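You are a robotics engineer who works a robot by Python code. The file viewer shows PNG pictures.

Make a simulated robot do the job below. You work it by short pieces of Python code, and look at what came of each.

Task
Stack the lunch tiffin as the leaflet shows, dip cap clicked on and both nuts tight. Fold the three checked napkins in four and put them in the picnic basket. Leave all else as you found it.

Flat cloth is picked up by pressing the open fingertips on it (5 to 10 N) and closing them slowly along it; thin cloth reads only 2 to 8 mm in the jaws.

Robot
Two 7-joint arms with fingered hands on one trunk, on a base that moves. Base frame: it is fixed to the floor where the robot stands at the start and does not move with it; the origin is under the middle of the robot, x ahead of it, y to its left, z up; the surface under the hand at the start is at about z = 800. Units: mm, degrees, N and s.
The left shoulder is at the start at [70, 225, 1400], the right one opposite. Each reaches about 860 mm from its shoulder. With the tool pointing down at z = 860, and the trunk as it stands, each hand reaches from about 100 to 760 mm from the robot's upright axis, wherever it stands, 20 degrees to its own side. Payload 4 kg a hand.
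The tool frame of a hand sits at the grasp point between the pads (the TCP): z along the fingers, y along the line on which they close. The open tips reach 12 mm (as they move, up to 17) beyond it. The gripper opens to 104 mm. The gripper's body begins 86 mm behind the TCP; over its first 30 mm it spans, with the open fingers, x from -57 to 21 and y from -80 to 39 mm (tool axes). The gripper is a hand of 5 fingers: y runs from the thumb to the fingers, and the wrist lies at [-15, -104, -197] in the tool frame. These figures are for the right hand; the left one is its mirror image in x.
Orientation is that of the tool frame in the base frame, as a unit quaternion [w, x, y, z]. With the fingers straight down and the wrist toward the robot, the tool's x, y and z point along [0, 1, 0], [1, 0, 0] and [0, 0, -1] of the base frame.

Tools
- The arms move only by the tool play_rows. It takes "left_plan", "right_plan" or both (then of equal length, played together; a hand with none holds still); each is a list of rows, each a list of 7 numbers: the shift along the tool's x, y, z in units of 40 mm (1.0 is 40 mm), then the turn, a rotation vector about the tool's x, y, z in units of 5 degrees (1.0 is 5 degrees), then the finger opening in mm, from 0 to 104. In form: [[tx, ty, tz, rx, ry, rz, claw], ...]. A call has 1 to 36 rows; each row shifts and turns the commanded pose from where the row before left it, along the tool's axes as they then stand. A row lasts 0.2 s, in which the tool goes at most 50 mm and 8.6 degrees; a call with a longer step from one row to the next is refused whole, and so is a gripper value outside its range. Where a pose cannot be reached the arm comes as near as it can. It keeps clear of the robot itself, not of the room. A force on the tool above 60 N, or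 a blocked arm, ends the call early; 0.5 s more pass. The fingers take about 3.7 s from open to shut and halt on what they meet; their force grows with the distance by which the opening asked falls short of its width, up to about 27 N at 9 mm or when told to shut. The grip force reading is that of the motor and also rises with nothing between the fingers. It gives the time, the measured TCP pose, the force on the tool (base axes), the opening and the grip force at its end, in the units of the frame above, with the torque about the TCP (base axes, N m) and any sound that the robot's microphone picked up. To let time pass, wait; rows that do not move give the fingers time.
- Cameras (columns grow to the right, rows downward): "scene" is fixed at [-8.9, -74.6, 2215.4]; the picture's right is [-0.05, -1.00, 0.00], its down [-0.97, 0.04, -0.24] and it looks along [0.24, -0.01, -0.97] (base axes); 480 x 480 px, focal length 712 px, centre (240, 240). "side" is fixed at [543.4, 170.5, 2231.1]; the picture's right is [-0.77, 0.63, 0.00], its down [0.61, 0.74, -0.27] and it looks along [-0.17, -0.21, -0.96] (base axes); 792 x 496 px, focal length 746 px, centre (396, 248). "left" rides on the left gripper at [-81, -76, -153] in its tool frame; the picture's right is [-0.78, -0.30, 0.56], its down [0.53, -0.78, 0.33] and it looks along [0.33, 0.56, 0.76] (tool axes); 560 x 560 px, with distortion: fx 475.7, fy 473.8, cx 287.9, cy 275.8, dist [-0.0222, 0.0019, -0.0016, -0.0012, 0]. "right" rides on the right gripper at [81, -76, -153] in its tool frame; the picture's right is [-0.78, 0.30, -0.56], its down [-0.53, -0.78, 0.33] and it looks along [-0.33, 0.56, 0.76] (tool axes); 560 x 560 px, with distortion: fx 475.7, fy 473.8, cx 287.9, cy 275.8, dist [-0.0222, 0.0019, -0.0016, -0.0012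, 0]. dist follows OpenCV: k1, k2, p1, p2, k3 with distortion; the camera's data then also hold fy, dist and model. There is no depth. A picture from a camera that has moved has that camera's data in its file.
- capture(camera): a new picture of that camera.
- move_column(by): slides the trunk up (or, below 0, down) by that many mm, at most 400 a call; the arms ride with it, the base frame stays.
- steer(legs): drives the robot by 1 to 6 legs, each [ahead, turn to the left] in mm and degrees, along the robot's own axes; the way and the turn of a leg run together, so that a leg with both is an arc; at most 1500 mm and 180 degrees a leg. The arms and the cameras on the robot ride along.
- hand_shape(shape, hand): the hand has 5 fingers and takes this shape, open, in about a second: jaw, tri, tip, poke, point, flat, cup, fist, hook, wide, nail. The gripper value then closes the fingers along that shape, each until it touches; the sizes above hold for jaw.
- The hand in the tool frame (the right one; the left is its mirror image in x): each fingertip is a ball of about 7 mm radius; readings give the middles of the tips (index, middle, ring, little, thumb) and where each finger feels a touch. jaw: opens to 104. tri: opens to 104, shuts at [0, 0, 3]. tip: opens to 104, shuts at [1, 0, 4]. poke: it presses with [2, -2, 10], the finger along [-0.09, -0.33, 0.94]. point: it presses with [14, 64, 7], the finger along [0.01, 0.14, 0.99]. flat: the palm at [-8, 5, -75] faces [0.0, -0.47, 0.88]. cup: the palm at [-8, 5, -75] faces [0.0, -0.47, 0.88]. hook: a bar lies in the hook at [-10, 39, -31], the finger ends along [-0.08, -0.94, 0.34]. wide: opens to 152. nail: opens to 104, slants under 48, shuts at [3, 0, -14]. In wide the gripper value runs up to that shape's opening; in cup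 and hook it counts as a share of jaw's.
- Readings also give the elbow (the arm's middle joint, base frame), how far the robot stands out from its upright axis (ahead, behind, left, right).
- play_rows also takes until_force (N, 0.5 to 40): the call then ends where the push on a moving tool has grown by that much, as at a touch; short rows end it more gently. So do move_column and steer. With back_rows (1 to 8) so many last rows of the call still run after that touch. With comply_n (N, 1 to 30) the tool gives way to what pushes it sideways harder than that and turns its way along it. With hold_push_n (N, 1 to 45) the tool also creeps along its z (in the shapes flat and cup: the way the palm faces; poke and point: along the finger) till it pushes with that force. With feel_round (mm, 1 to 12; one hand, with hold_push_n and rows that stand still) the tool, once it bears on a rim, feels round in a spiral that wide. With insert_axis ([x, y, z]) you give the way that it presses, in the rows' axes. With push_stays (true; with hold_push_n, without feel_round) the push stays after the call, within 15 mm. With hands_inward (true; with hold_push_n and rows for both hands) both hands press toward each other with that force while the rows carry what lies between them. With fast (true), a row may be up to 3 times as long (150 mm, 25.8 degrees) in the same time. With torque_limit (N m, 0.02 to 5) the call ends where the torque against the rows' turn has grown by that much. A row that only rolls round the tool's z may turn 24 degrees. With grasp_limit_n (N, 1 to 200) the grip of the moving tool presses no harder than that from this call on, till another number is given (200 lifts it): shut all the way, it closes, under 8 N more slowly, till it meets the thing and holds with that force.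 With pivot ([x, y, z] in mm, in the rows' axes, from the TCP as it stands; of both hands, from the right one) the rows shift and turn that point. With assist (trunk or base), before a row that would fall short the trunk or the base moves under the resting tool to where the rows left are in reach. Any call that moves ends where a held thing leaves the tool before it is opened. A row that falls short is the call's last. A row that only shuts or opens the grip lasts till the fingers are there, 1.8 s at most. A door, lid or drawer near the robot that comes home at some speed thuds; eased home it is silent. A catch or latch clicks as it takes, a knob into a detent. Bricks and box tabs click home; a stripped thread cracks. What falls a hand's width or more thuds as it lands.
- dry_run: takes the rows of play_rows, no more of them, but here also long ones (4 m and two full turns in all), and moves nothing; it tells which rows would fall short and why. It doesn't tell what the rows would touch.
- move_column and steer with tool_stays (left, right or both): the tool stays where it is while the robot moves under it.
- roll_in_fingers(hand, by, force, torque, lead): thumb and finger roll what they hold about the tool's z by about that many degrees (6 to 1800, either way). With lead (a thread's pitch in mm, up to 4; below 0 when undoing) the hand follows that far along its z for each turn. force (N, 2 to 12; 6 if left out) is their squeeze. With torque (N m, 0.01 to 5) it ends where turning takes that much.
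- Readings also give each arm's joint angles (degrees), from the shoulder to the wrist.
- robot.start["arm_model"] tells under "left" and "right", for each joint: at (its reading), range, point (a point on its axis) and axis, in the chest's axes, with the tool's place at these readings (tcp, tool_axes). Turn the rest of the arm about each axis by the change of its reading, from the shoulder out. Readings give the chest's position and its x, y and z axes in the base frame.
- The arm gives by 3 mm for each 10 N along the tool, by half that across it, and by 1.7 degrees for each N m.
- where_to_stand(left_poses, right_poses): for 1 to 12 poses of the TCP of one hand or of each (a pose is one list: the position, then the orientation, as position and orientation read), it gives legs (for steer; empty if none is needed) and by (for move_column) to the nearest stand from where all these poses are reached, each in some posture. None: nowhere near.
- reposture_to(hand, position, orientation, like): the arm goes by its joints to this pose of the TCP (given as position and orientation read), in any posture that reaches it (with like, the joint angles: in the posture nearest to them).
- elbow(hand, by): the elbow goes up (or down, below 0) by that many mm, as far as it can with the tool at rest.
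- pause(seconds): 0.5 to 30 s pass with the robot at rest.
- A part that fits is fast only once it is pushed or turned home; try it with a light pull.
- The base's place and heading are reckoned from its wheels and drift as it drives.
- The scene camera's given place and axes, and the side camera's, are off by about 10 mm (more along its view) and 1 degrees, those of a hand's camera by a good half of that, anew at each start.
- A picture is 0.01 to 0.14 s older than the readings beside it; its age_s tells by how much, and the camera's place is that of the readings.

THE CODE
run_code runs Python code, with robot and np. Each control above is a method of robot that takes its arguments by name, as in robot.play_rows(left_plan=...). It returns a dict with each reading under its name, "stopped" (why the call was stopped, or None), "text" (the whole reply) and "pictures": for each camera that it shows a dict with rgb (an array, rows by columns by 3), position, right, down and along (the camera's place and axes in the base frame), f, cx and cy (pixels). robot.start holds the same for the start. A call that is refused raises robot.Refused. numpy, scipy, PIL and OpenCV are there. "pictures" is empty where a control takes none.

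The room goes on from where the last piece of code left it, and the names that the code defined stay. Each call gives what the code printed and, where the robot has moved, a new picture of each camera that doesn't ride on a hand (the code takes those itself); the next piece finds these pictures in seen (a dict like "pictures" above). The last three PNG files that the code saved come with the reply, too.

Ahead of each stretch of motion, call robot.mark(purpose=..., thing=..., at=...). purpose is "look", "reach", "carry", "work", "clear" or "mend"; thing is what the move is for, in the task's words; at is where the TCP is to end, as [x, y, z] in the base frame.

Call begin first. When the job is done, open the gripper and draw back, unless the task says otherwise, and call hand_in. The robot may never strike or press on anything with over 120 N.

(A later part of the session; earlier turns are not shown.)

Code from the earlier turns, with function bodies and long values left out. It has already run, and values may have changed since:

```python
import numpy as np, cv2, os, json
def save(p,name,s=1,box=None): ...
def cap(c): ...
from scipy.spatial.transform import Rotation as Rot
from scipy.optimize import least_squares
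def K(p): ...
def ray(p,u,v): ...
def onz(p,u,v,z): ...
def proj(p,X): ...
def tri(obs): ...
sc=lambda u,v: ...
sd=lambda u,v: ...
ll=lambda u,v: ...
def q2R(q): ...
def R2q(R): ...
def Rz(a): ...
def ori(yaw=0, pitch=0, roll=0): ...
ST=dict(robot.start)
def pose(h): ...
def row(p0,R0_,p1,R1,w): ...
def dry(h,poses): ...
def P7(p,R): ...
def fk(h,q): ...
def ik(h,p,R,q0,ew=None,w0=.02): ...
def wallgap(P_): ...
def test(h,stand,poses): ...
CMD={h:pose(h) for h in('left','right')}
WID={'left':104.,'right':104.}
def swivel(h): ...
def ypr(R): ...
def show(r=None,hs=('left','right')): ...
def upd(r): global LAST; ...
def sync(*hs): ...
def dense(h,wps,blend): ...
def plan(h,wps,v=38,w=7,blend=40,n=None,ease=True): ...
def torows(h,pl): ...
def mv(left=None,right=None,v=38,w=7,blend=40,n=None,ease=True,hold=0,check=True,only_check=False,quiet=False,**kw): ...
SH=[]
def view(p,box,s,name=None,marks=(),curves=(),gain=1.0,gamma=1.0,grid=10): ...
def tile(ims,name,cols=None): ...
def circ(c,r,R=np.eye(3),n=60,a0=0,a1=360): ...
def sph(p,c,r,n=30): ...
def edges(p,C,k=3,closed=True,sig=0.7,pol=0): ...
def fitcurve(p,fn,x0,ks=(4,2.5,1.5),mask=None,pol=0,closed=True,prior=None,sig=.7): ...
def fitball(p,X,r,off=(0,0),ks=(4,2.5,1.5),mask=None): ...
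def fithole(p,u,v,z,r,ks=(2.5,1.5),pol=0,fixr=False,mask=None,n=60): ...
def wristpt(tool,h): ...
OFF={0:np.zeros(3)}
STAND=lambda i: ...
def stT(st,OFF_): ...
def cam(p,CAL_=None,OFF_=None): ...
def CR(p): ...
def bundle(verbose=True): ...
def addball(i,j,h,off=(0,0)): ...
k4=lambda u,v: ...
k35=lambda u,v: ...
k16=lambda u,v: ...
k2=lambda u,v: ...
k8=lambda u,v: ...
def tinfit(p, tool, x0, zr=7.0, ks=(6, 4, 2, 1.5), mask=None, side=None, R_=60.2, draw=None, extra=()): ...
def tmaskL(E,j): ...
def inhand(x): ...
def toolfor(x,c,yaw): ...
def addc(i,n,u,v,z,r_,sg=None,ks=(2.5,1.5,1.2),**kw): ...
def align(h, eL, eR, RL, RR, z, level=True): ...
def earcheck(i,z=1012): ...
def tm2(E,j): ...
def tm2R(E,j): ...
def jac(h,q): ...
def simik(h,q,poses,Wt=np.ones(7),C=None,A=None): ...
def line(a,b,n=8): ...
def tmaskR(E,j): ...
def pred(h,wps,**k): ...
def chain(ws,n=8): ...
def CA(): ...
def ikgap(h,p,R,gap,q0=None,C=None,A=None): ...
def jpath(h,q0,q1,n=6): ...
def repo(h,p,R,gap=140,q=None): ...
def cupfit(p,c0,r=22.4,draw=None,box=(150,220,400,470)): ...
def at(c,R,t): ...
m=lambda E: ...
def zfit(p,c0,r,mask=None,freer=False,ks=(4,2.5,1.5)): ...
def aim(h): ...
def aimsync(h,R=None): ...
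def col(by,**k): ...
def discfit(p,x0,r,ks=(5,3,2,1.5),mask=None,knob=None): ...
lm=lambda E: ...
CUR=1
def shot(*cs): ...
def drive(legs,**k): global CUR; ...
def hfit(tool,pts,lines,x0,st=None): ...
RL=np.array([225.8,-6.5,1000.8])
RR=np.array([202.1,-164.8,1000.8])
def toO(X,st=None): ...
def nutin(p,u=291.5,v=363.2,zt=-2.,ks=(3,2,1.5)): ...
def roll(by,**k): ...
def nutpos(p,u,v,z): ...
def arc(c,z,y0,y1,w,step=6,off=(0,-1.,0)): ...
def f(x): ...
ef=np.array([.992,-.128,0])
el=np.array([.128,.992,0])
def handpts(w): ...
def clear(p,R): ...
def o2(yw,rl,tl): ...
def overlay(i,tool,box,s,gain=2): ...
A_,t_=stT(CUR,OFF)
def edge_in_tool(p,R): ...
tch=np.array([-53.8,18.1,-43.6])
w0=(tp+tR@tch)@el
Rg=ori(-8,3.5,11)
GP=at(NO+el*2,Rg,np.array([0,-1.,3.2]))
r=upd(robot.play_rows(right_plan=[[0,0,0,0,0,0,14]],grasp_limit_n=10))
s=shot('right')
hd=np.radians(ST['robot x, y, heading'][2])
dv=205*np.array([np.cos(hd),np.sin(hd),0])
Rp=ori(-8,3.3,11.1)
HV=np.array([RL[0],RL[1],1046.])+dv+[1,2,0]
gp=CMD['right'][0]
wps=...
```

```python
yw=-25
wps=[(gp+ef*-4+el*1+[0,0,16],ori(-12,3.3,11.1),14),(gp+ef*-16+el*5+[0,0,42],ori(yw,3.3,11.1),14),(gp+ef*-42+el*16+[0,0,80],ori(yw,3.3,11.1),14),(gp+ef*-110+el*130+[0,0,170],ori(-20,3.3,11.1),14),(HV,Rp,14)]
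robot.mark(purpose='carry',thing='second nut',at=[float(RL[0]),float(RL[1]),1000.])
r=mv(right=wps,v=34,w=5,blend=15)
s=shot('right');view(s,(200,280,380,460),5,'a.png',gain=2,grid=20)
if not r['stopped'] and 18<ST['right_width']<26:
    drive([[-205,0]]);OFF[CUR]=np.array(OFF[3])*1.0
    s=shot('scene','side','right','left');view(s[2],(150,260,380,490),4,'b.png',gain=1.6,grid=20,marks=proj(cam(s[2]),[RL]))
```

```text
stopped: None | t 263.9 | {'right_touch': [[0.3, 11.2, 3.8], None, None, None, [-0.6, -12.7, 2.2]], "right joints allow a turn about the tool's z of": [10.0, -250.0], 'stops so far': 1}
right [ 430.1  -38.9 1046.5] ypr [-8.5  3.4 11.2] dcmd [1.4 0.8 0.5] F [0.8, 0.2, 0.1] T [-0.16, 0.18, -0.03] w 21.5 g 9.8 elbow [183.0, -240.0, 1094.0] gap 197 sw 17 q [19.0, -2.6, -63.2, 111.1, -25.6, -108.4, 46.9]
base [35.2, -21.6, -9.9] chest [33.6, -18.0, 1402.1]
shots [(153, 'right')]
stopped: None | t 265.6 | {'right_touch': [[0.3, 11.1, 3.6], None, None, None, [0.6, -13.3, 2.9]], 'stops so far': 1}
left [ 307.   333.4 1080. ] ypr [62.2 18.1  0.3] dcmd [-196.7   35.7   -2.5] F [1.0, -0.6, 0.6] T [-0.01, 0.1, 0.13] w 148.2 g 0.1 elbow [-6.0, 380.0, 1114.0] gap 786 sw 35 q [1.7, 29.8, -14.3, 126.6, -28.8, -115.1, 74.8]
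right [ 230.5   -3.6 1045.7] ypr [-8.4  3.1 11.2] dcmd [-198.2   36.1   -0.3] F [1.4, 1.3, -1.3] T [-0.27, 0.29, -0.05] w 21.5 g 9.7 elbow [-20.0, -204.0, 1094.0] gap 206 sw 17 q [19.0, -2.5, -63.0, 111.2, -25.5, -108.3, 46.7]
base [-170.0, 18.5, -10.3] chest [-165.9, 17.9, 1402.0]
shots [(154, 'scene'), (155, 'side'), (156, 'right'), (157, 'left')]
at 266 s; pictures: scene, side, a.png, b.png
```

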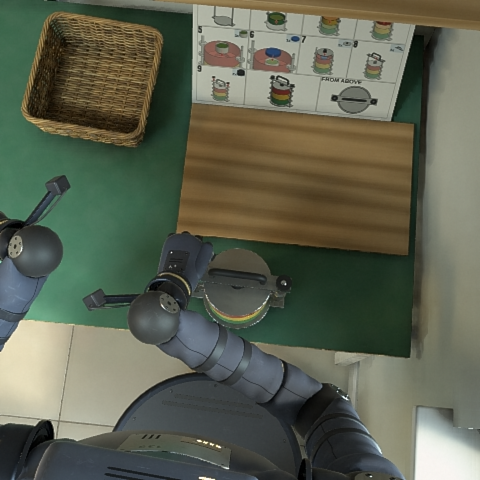

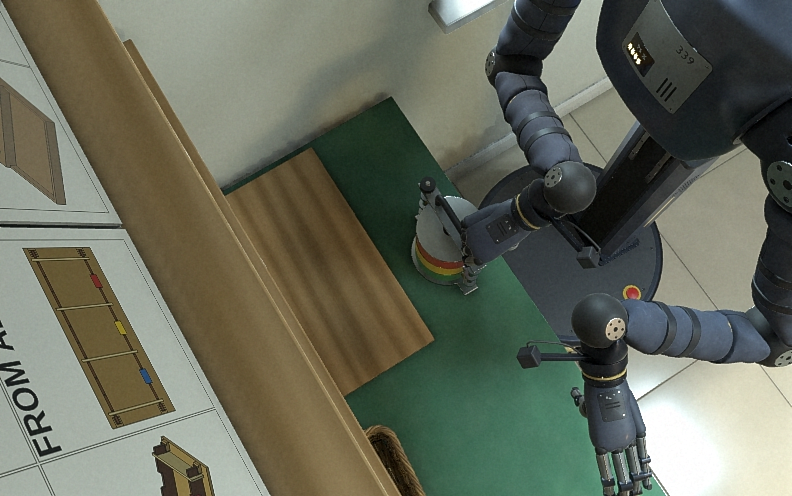

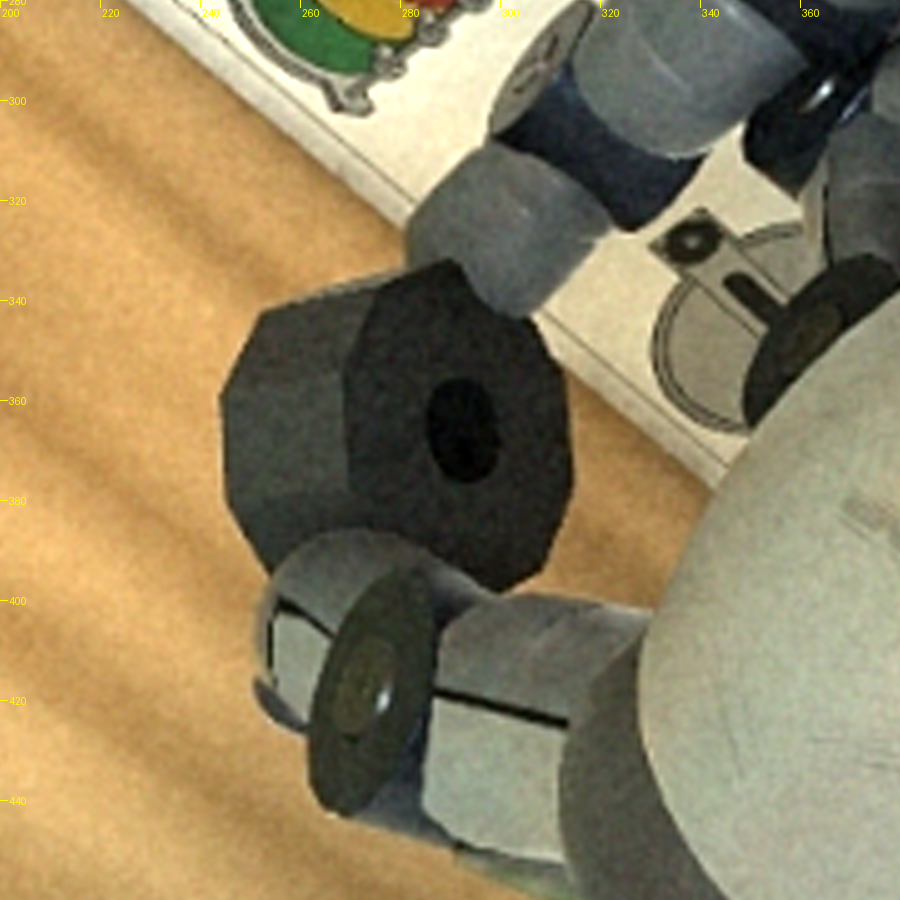

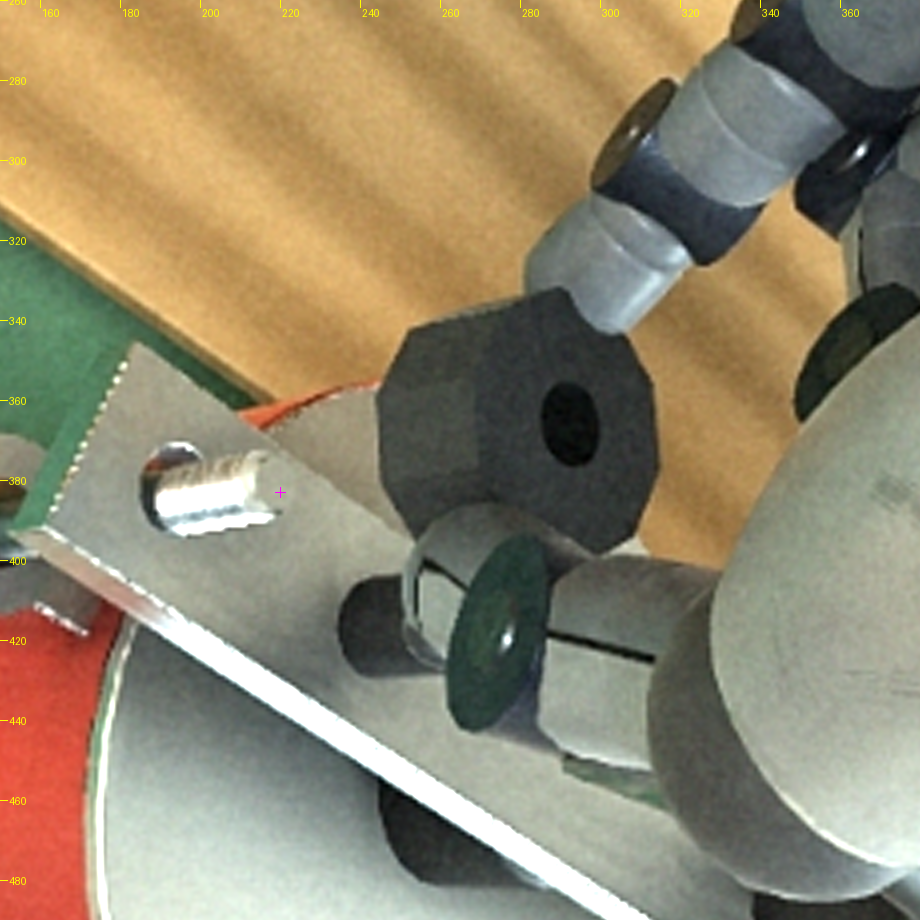

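```python
for i in (154,155):
    for j,h in ((156,'right'),(157,'left')):
        addball(i,j,h)
bundle(False);print(OFF)
A_,t_=stT(CUR,OFF)
q=cam(156);tp,tR=A_@SH[156]['tool'][0]+t_,A_@SH[156]['tool'][1]
# nut pose: top-face hole + decagon corners
top=np.array([[288.5,331.8],[274.5,338],[268.6,355],[269.8,377.5],[299.3,398.6],[310.6,393.6],[314.8,376.8],[313.2,356]])
bot=np.array([[252,342.2],[244,359],[245,379.5]])
def nutmodel(x):
    Rr=Rot.from_rotvec(np.radians([x[3],x[4],0])).as_matrix();a=np.radians(x[5]+36*np.arange(10))
    T=np.c_[np.cos(a),np.sin(a),0*a]*x[6];return x[:3]+T@Rr.T,x[:3]+(T+[0,0,-14])@Rr.T,Rr
cc,Cv,x,qq=fithole(q,292.3,366,tp[2],4.2);print(cc,x,qq)
def f(x):
    T,B,Rr=nutmodel(x);pT=proj(q,T);pB=proj(q,B);e=[]
    for u in top: d=pT-u;e+=list(d[np.argmin((d**2).sum(1))])
    for u in bot: d=pB-u;e+=list(d[np.argmin((d**2).sum(1))])
    e+=list(3*(proj(q,[x[:3]])[0]-cc));e+=[(x[6]-13.9)*3,(x[2]-tp[2]+.2)*1.5];return e
best=min((least_squares(f,[x[0],x[1],tp[2],0,0,a0,13.9]) for a0 in (0,12,24)),key=lambda s:s.cost);print(best.x,best.cost)
T,B,Rr=nutmodel(best.x);print('nut top in tool',tR.T@(best.x[:3]-tp),'bottom world',B.mean(0))
tile([view(SH[156],(175,360,235,405),13,gain=1.3,marks=proj(q,[RL]),curves=[proj(q,circ(RL,3.5,n=30))]),view(SH[156],(235,320,325,410),7,gain=2,marks=list(proj(q,T))+list(proj(q,B)))],'a.png')
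```

```text
{0: array([-0.1,  0.7, -0. ]), 2: array([-1.3, -1.1,  0.1]), 3: array([-1.1, -1.7, -0.1]), 4: array([-0.6, -2.4, -0. ]), 5: array([-0.9, -3.1,  0. ])}
[292.6 366. ] [228.3  -8.4   4.2] 1.0
[ 228.6   -8.7 1045.5   -0.6    0.3   22.4   13.8] 14.094752923134944
nut top in tool [-2.  -0.8  0.6] bottom world [ 228.5   -8.8 1031.5]
at 266 s; pictures: a.png
```

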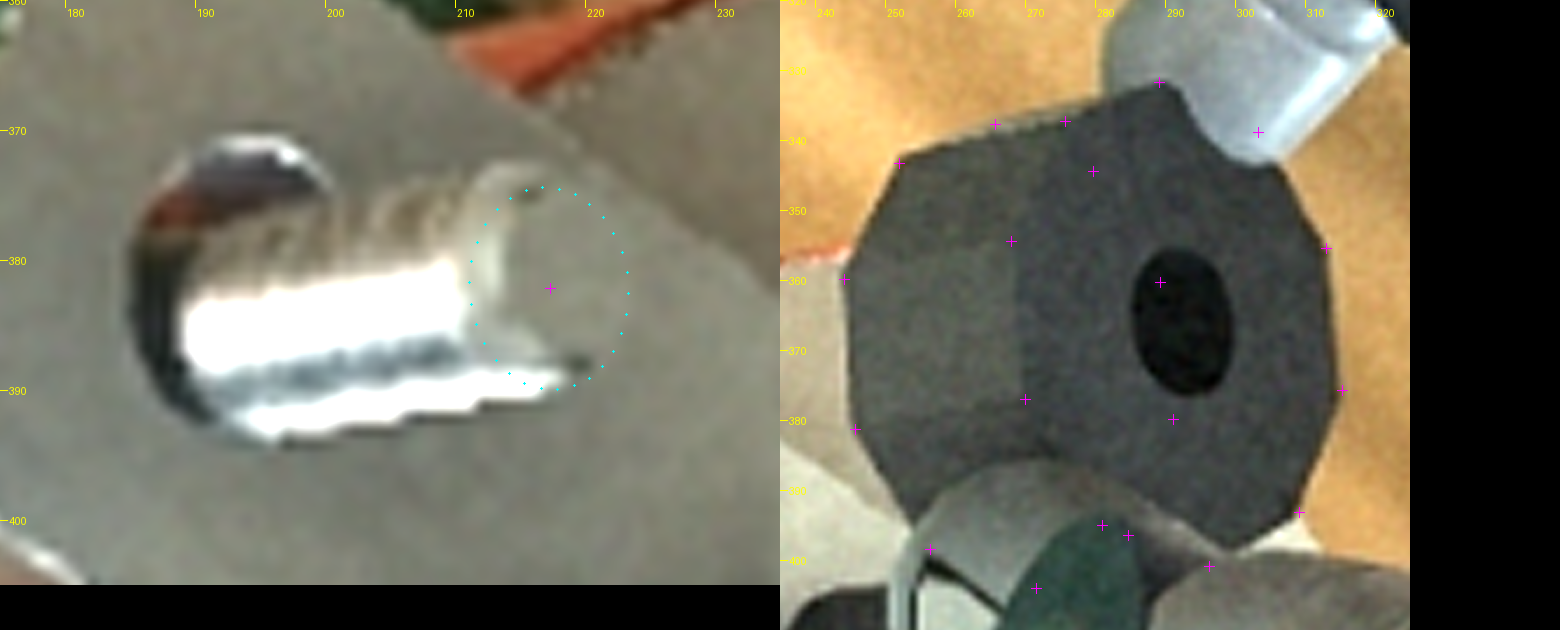

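```python
nt=tR.T@(best.x[:3]-tp)
rod=toO(onz(q,217.7,381.4,1000.8));print(rod,toO(RL))
Rq=ori(24,3.2,11.1)
wps=[(at(rod+[0,0,34],Rq,nt),Rq,14)]
pred('right',wps,w=6)
robot.mark(purpose='carry',thing='second nut',at=list(map(float,at(rod,Rq,nt))))
mv(right=wps,w=6)
s=shot('right','side','scene');q2=cam(s[0])
tile([view(s[0],(170,310,330,430),7,gain=1.5,marks=proj(q2,[A_@rod+t_]),curves=[proj(q2,circ(A_@rod+t_,3.5,n=30))])],'a.png')
```

```text
[ 227.1   -3.4 1000.8] [ 226.7   -3.4 1000.8]
pred gaps [200, 188, 174, 160, 146, 136, 131] end q [ 21.5  10.6 -63.6 119.3  -5.2 -89.4  28.6] elbow [ -17.9 -280.4 1100.1]
stopped: None | t 267.3 | {'right_touch': [[-0.5, 11.4, 3.7], None, None, None, [-0.2, -13.4, 2.7]], "right joints allow a turn about the tool's z of": [50.0, -210.0], 'stops so far': 1}
right [ 224.5   -0.8 1036.6] ypr [23.8  3.4 11.2] dcmd [-2.5  0.5  1.6] F [0.5, 0.5, -0.7] T [-0.06, 0.0, -0.11] w 21.5 g 10.4 elbow [-23.0, -277.0, 1099.0] gap 134 sw 27 q [20.9, 10.1, -63.1, 119.3, -5.8, -89.6, 28.1]
base [-170.0, 18.5, -10.3] chest [-169.2, 18.5, 1402.1]
shots [(158, 'right'), (159, 'side'), (160, 'scene')]
at 267 s; pictures: scene, side, a.png
```

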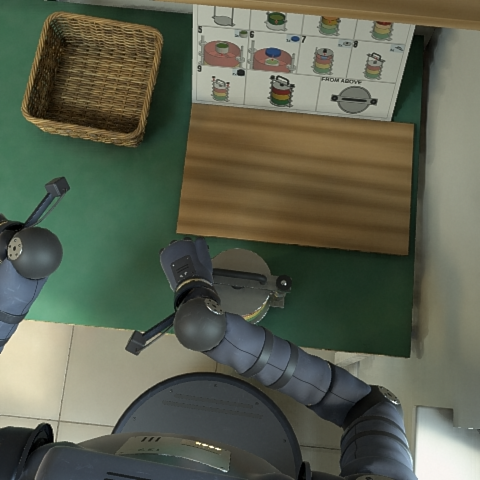

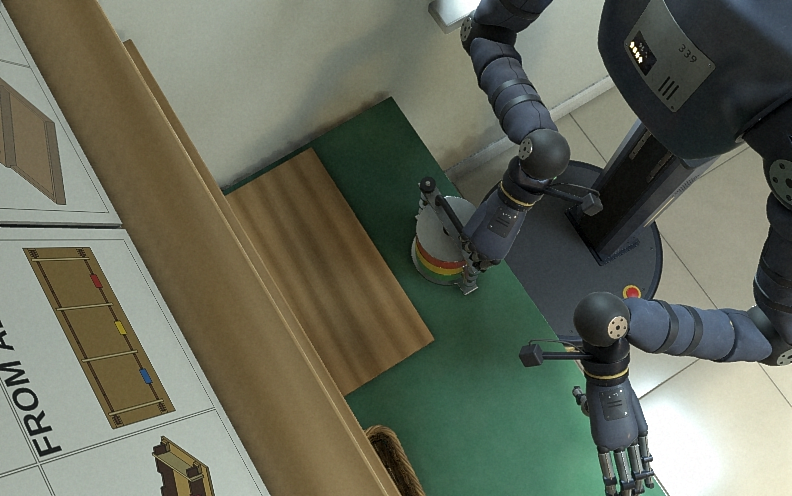

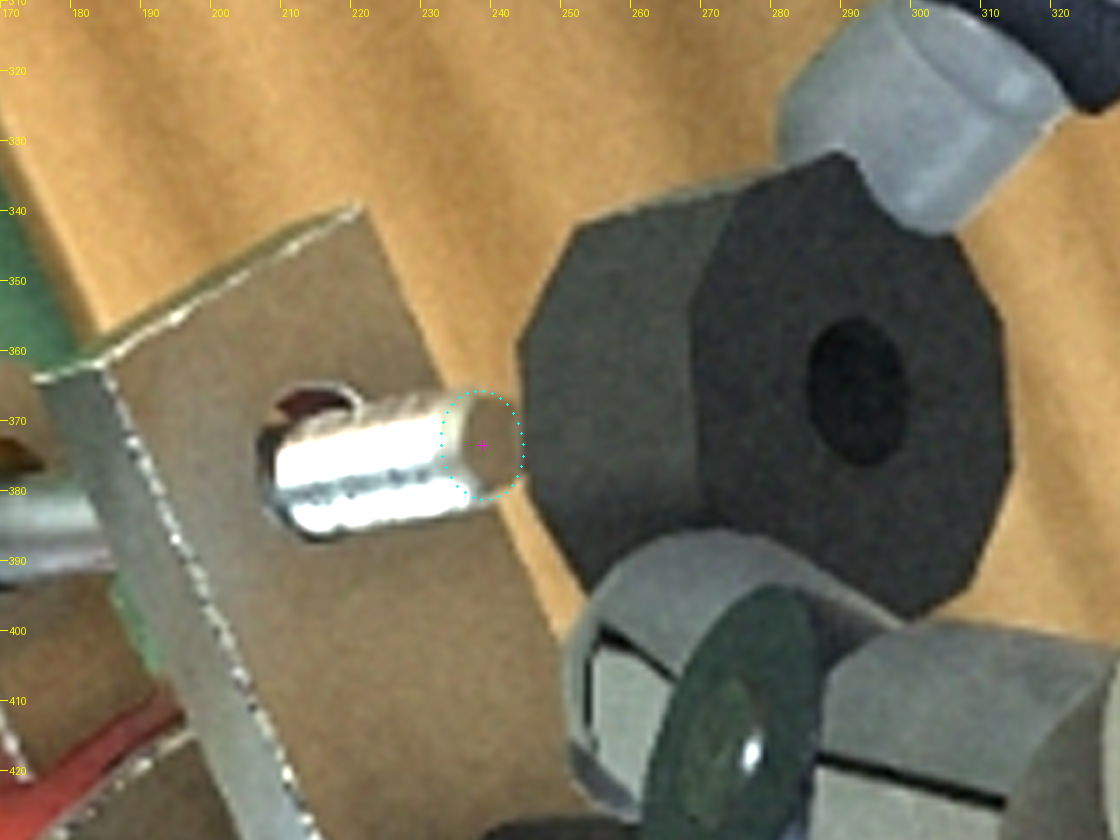

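```python
rod2=toO(onz(q2,240.4,373.2,1000.8));Xr,res=tri([(q,217.7,381.4),(q2,240.4,373.2)]);print(rod,rod2,toO(Xr),res)
tp2,tR2=s[0]['tool'];cc2,_,_,_=fithole(q2,292.4,366,1036,4.2);print(cc2,tp2,'nut top',tp2+tR2@nt,'aim',aim('right'))
rodO=(rod*.3+rod2*.7)
CMD['right']=(tp2.copy(),Rq)
d=rodO-(tp2+tR2@nt);print(d)
p1=tp2+[d[0],d[1],0]
robot.mark(purpose='carry',thing='second nut',at=[float(p1[0]),float(p1[1]),1000.])
r=mv(right=[([p1[0],p1[1],1021.],Rq,14),([p1[0],p1[1],996.],Rq,14)],v=5,blend=3,until_force=5)
s=shot('right','side','scene');q3=cam(s[0])
tile([view(s[0],(210,310,340,430),7,gain=1.7,marks=proj(q3,[A_@rodO+t_]),curves=[proj(q3,circ(A_@rodO+t_,3.5,n=30))])],'a.png')
```

```text
[ 227.1   -3.4 1000.8] [ 227.9   -3.8 1000.8] [ 227.    -3.2 1001.6] [0.3, 0.3]
[292.6 366. ] [ 224.5   -0.8 1036.6] nut top [ 224.6   -3.  1036.4] aim [-0.7 -0.  -0. ]
[  3.   -0.7 -35.6]
stopped: stopped in row 10 (right hand): the force on the tool changed by as much as was asked; the commanded pose now lies on the row's line, as far along as the tool got | t 269.9 | {'right_touch': [[0.8, 12.8, 4.8], None, None, None, [0.1, -13.0, 2.6]], "right joints allow a turn about the tool's z of": [50.0, -240.0], 'stops so far': 1, 'stopped in row 10 (right hand)': "the force on the tool changed by as much as was asked; the commanded pose now lies on the row's line, as far along as the tool got"}
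right [ 226.9   -1.2 1001.5] ypr [23.6  3.3 11.1] dcmd [0. 0. 0.] F [1.2, 1.5, 0.7] T [-0.18, 0.01, -0.17] w 22.2 g 10.2 elbow [-33.0, -285.0, 1097.0] gap 124 sw 28 q [19.5, 11.8, -64.6, 115.0, -7.2, -83.3, 30.2]
base [-170.0, 18.5, -10.3] chest [-169.8, 18.3, 1401.7]
shots [(161, 'right'), (162, 'side'), (163, 'scene')]
at 270 s; pictures: scene, side, a.png
```

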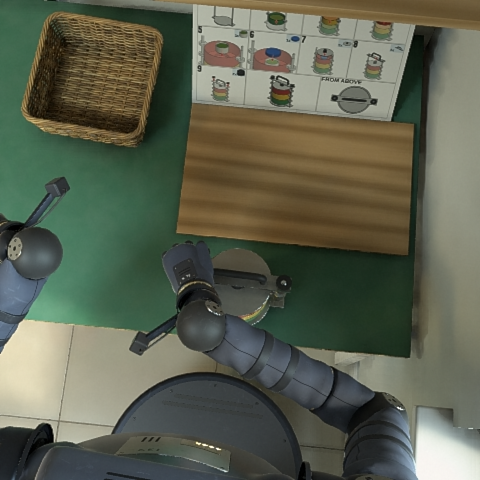

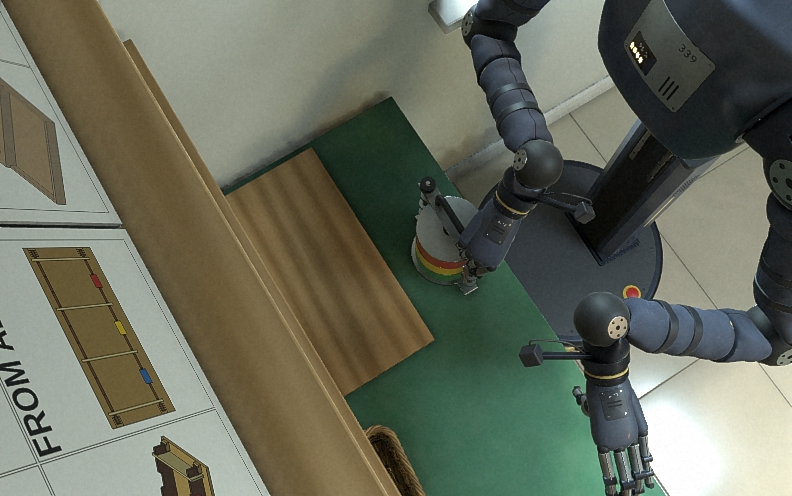

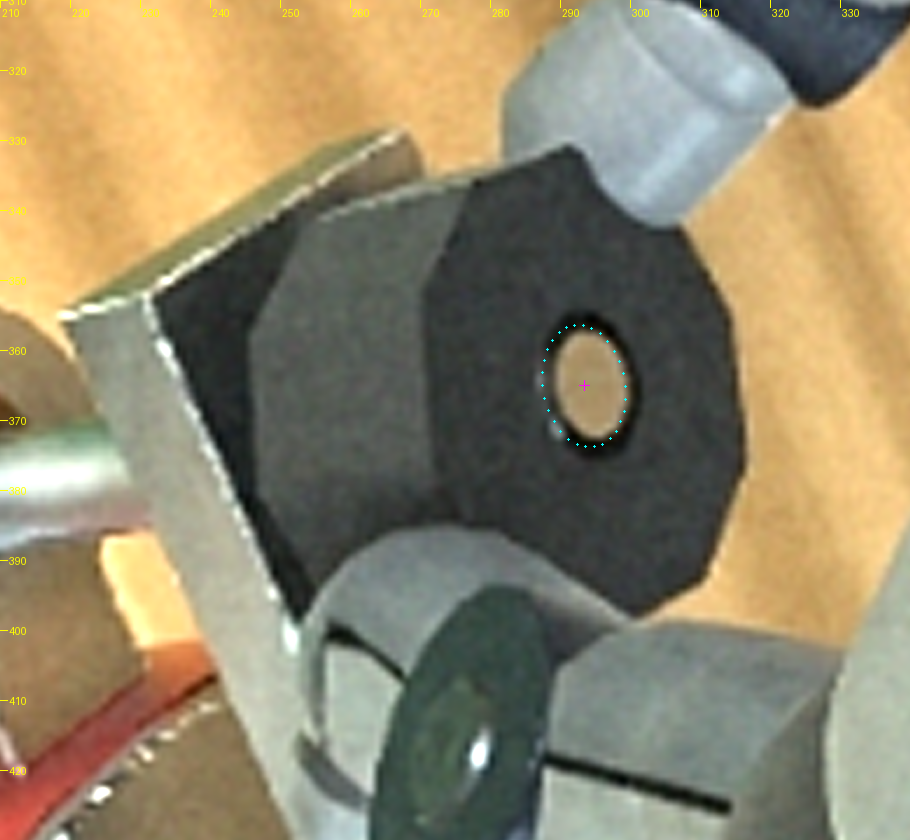

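```python
aimsync('right',Rq);print(CMD['right'][0])
rodO=toO(onz(q3,294.3,364.9,1001.3));print(rodO)
R24=ori(24);p2=at([rodO[0],rodO[1],998.3],R24,np.array([0,-1.,0]))
robot.mark(purpose='work',thing='second nut',at=list(map(float,p2)))
r=upd(robot.play_rows(right_plan=[[0,0,0,0,0,0,35]]));WID['right']=35
mv(right=[(p2,R24,35)],w=5,grasp_limit_n=27)
s=shot('right')
if not r['stopped'] and np.linalg.norm(pose('right')[0]-p2)<1.5:
    r=roll(600,force=6,lead=2.0);print(r['text'][:300])
    s2=shot('right');tile([view(x,(210,310,340,430),6,gain=1.7) for x in (s,s2)],'a.png')
```

```text
[ 226.8   -1.6 1001.2]
[ 227.6   -3.6 1001.3]
stopped: None | t 272.7 | {"right joints allow a turn about the tool's z of": [50.0, -220.0], 'stops so far': 1}
right [228.9  -3.3 998.4] ypr [24. -0. -0.] dcmd [ 0.4 -0.1  0.1] F [0.7, 0.3, -1.3] T [0.11, 0.1, -0.03] w 35.5 g 0.1 elbow [-36.0, -297.0, 1099.0] gap 112 sw 28 q [19.2, 13.8, -57.6, 114.5, 6.8, -79.3, 29.4]
base [-170.0, 18.5, -10.3] chest [-169.4, 18.4, 1401.8]
shots [(164, 'right')]
stopped: None | t 305.0 | {'left_mean force': [2.14, -1.86, 2.65], 'right_mean force': [1.27, 0.33, -1.1], 'stops so far': 1, 'fingers rolled': 600.0, 'strokes': 15}
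right [228.7  -3.2 995.2] ypr [24.   0.1  0.1] dcmd [ 0.2  0.  -3.1] F [0.2, 1.0, -1.6] T [-0.07, 0.2, -0.23] w 26.0 g 0.1 elbow [-37.0, -297.0, 1098.0] gap 112 sw 28 q [18.9, 13.9, -57.7, 114.1, 6.5, -78.8, 29.4]
base [-170.0, 18.5, -10.3] chest [-169.4, 18.4, 1401.8]
time_s: 305.0
left_position: [304.1, 333.8, 1081.1]
left_orientation: [0.041, 0.236, 0.959, 0.152]
left_wrist_force: [2.1, -1.9, 2.8]
left_mean force: [2.14, -1.86, 2.65]
left_ft_torque: [-0.04, 0.34, 0.22]
left_width: 148.2
left_grip_force: 0.0
left_shape: wide
left_fingertips: [[-5.4, 80.3, -13.3]
shots [(165, 'right')]
at 305 s; pictures: scene, side, a.png
```

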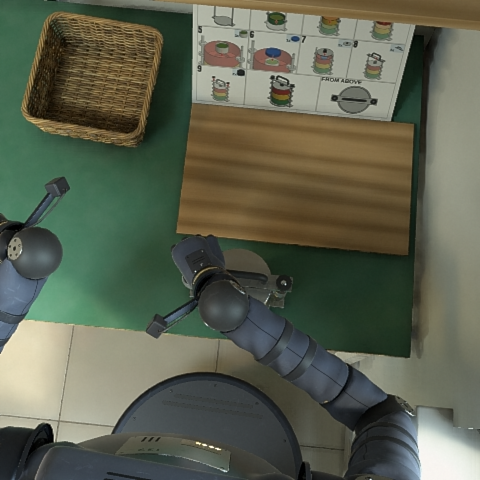

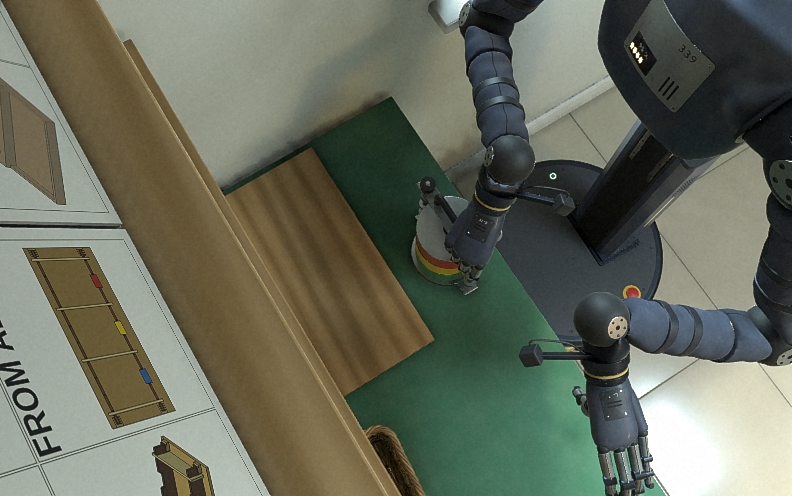

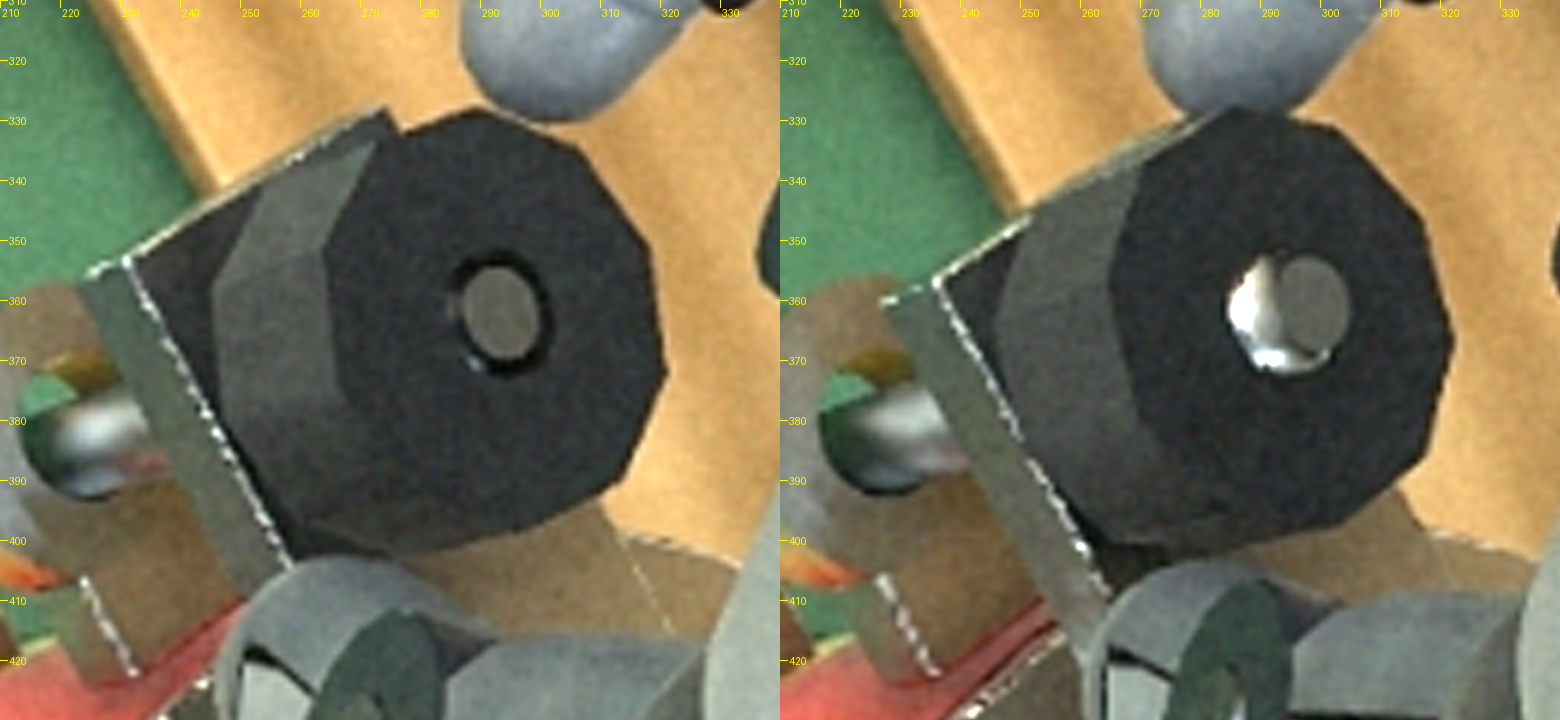

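```python
tile([view(SH[i],(270,340,315,385),11,gain=1.7) for i in (164,165,129,132,134)],'a.png',3)
for i,uv,ru in ((165,(293.3,361.5),(298.8,360.3)),(164,(293.6,362.3),(293.5,362.3))):
    c=cam(i);Rt=onz(c,*ru,1001.3)
    print(i,Rt,[(z,proj(c,[[Rt[0],Rt[1],z]])[0].round(1).tolist()) for z in (999,998,997,996)])
print(SH[165]['tips'])
```

```text
165 [ 227.    -6.7 1001.3] [(999, [295.4, 361.4]), (998, [293.9, 361.9]), (997, [292.4, 362.3]), (996, [291.0, 362.8])]
164 [ 226.9   -6.8 1001.3] [(999, [290.2, 363.4]), (998, [288.7, 363.8]), (997, [287.3, 364.3]), (996, [285.9, 364.7])]
[[5.6, 19.9, 5.5], [-8.1, -3.1, -50.5], [-24.4, -6.3, -57.8], [-35.4, -7.9, -64.4], [-6.5, -22.1, 2.8]]
at 305 s; pictures: a.png
```

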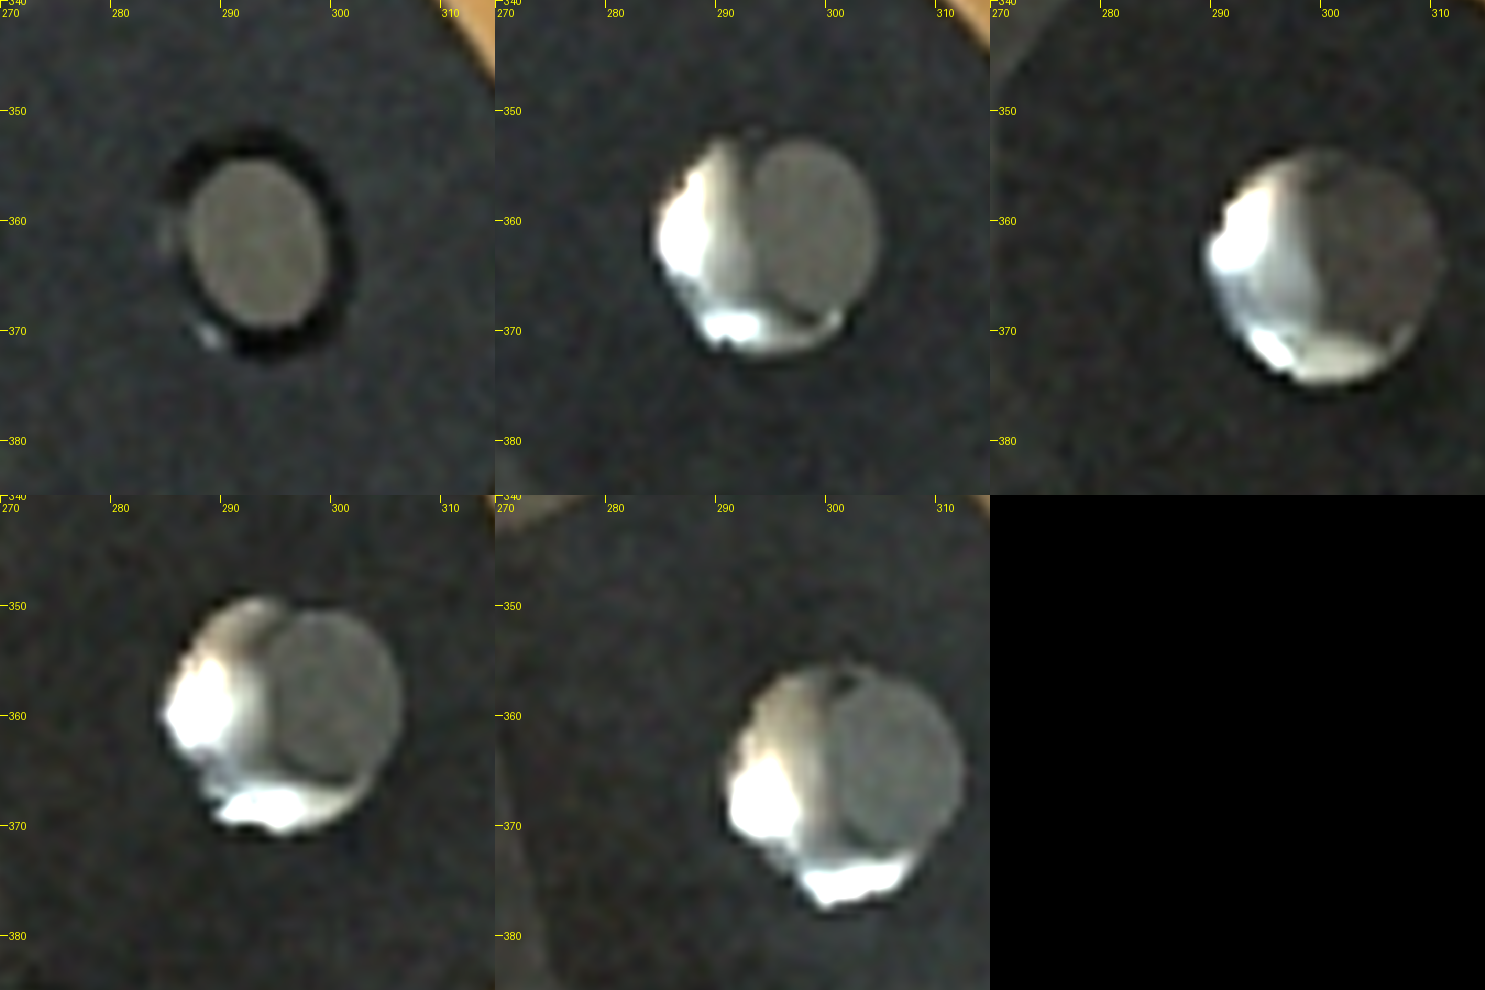

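```python
robot.mark(purpose='work',thing='second nut',at=list(map(float,pose('right')[0]-[0,0,1])))
r=roll(160,force=6,lead=2.0)
s2=shot('right');tile([view(x,(240,320,330,410),8,gain=1.7) for x in (SH[165],s2)],'a.png');print(ST['right_fingertips'])
```

```text
stopped: None | t 317.8 | {'left_mean force': [1.97, -2.23, 2.68], 'right_mean force': [0.56, 0.21, -1.35], 'stops so far': 1, 'fingers rolled': 159.0, 'strokes': 5}
right [229.   -3.4 994.4] ypr [24.   0.1  0.1] dcmd [ 0.5 -0.2 -3.9] F [1.8, 0.4, -1.4] T [0.09, 0.29, 0.06] w 29.4 g 0.0 elbow [-37.0, -297.0, 1098.0] gap 112 sw 28 q [18.9, 13.9, -57.7, 113.9, 6.5, -78.6, 29.4]
base [-170.0, 18.5, -10.3] chest [-169.4, 18.4, 1401.8]
shots [(166, 'right')]
[[6.6, 22.0, 3.9], [-8.3, -2.0, -46.5], [-25.0, -6.7, -54.6], [-36.1, -6.4, -61.0], [-8.1, -22.6, 2.7]]
at 318 s; pictures: scene, side, a.png
```

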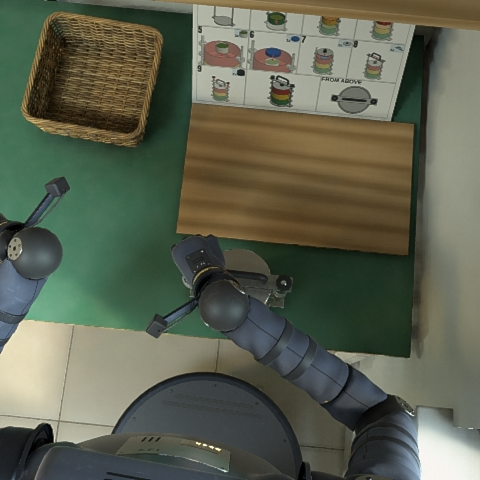

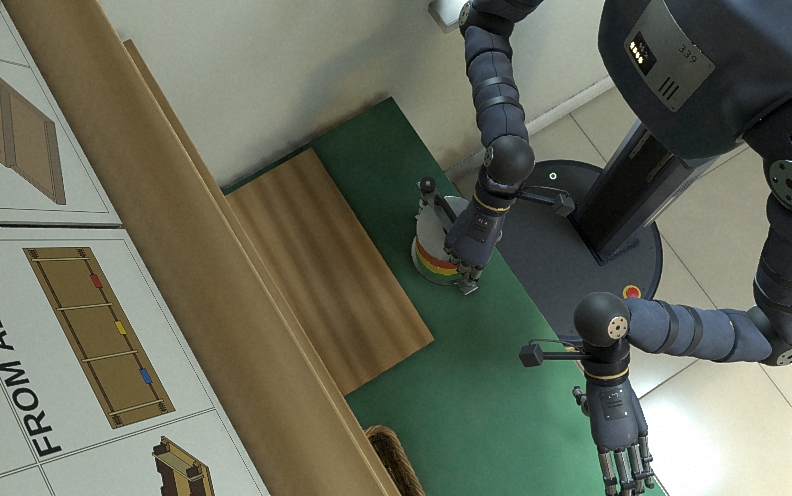

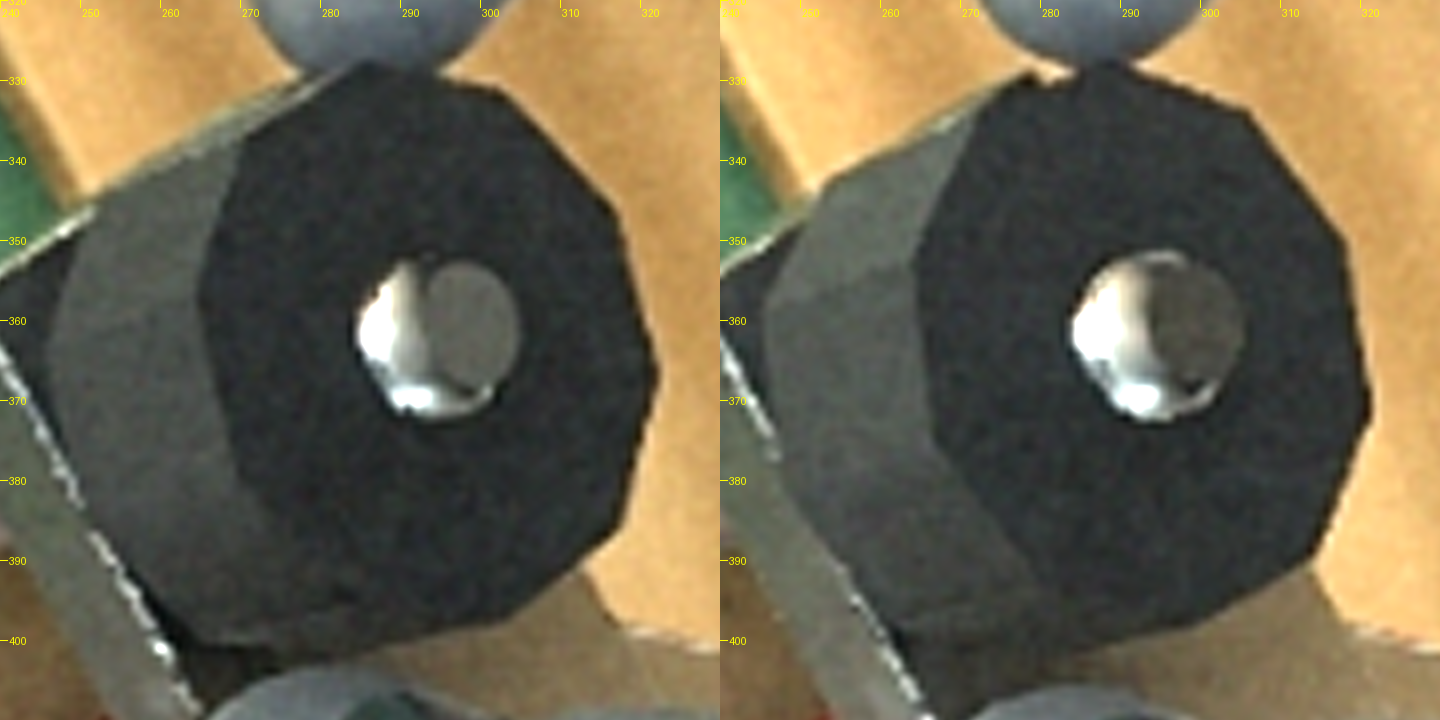

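```python
aimsync('right',R24);print(CMD['right'][0])
robot.mark(purpose='work',thing='second nut',at=list(map(float,CMD['right'][0])))
r=upd(robot.play_rows(right_plan=[[0,0,0,0,0,0,34]],grasp_limit_n=27));print(ST['right_fingertips'],ST['right_width'])
r=upd(robot.play_rows(right_plan=[[0,0,0,0,0,0,10]],grasp_limit_n=27));WID['right']=10;show(r,('right',));print(ST['right_fingertips'])
s1=shot('right')
cO=CMD['right'][0]+R24@np.array([0,-1.,0])
r=mv(right=arc(cO,CMD['right'][0][2],24,-6,10),w=3,ease=False,torque_limit=0.35)
print(ST['right_fingertips'])
s2=shot('right');tile([view(x,(210,300,340,430),6,gain=1.7) for x in (s1,s2)],'a.png')
```

```text
[228.2  -3.4 993.7]
[[1.3, 24.1, 5.0], [-8.8, -3.4, -46.8], [-24.8, -7.4, -55.3], [-35.9, -8.0, -61.5], [0.3, -25.1, 2.8]] 32.5
stopped: None | t 319.3 | {'left_mean force': [1.83, -2.48, 2.57], 'right_mean force': [0.45, -0.45, -1.31], 'right_touch': [[0.6, 12.8, 3.8], None, None, None, [-0.6, -14.4, 2.4]], "right joints allow a turn about the tool's z of": [50.0, -220.0], 'stops so far': 1}
right [228.6  -3.7 993.9] ypr [24.   0.1  0.1] dcmd [ 0.4 -0.3  0.2] F [-0.8, -0.7, -1.2] T [0.13, 0.1, 0.0] w 19.9 g 26.8 elbow [-38.0, -297.0, 1098.0] gap 112 sw 28 q [18.8, 13.9, -57.7, 113.9, 6.5, -78.6, 29.4]
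base [-170.0, 18.5, -10.3] chest [-169.5, 18.1, 1401.8]
[[0.8, 16.7, 3.2], [-8.9, -3.3, -54.6], [-24.0, -6.7, -62.1], [-35.9, -8.4, -67.4], [-0.5, -17.6, 2.6]]
shots [(167, 'right')]
stopped: None | t 322.0 | {'right_touch': [[1.4, 13.2, 2.8], None, None, None, [-2.4, -13.4, 2.4]], "right joints allow a turn about the tool's z of": [20.0, -250.0], 'stops so far': 1}
right [228.2  -3.1 994. ] ypr [-5.9 -0.  -0. ] dcmd [-0.   0.8  0.3] F [-1.7, 0.9, -2.2] T [0.07, -0.14, 0.04] w 18.6 g 26.5 elbow [-62.0, -233.0, 1081.0] gap 172 sw 14 q [12.1, 3.5, -56.8, 111.1, -17.3, -91.9, 50.2]
base [-170.0, 18.5, -10.3] chest [-169.4, 18.9, 1401.8]
[[0.8, 16.7, 3.2], [-9.0, -1.6, -59.0], [-25.3, -3.9, -65.9], [-36.9, -6.4, -69.9], [-2.3, -17.7, 3.1]]
shots [(168, 'right')]
at 322 s; pictures: scene, side, a.png
```

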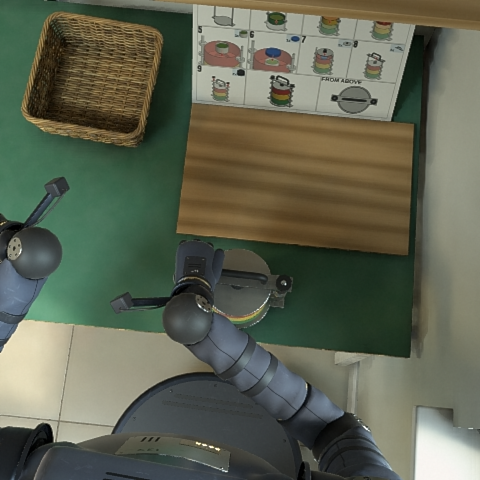

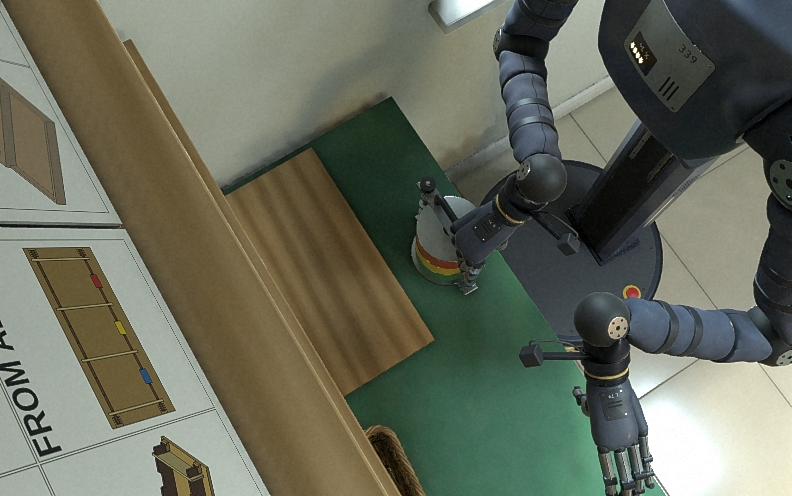

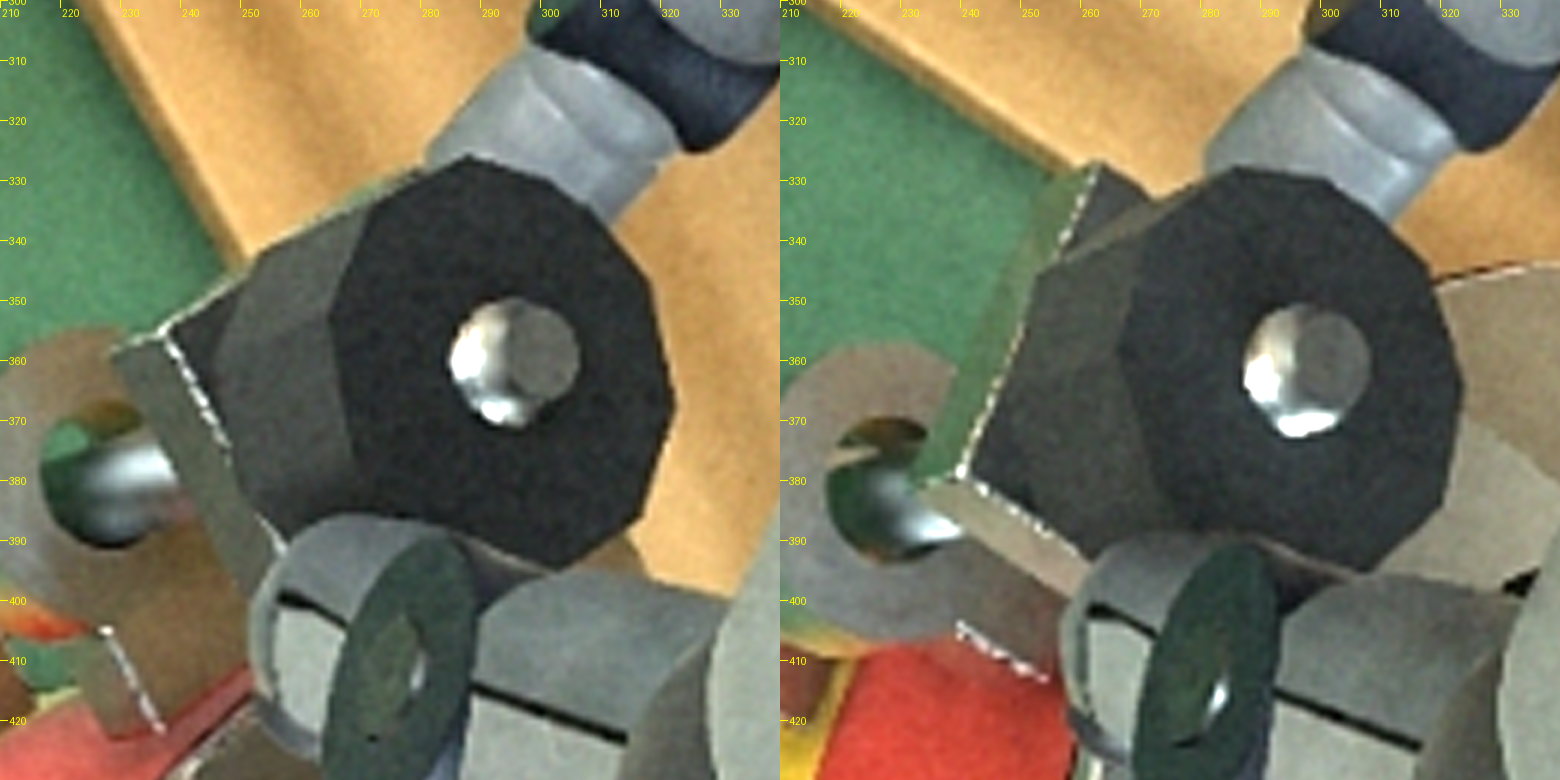

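```python
r=mv(right=arc(cO,CMD['right'][0][2],-6,-25,10),w=3,ease=False,torque_limit=0.35)
print(ST['right_fingertips'])
s3=shot('right');tile([view(x,(210,300,340,430),6,gain=1.7) for x in (s2,s3)],'a.png')
```

```text
stopped: None | t 323.7 | {'right_touch': [[0.7, 13.1, 2.2], None, None, None, [-3.4, -12.8, 2.8]], "right joints allow a turn about the tool's z of": [10.0, -270.0], 'stops so far': 1}
right [228.3  -2.8 993.7] ypr [-24.5   0.4   0.1] dcmd [0.2 1.4 0. ] F [-1.4, -0.6, -1.1] T [0.06, -0.01, 0.21] w 18.6 g 26.5 elbow [-53.0, -202.0, 1083.0] gap 204 sw 12 q [12.8, -1.9, -58.8, 106.0, -26.3, -101.6, 65.5]
base [-170.0, 18.5, -10.3] chest [-169.4, 18.8, 1401.9]
[[0.8, 16.7, 3.2], [-9.0, -1.6, -59.0], [-25.3, -3.9, -65.9], [-36.9, -6.4, -69.9], [-3.2, -18.0, 2.3]]
shots [(169, 'right')]
at 324 s; pictures: scene, side, a.png
```

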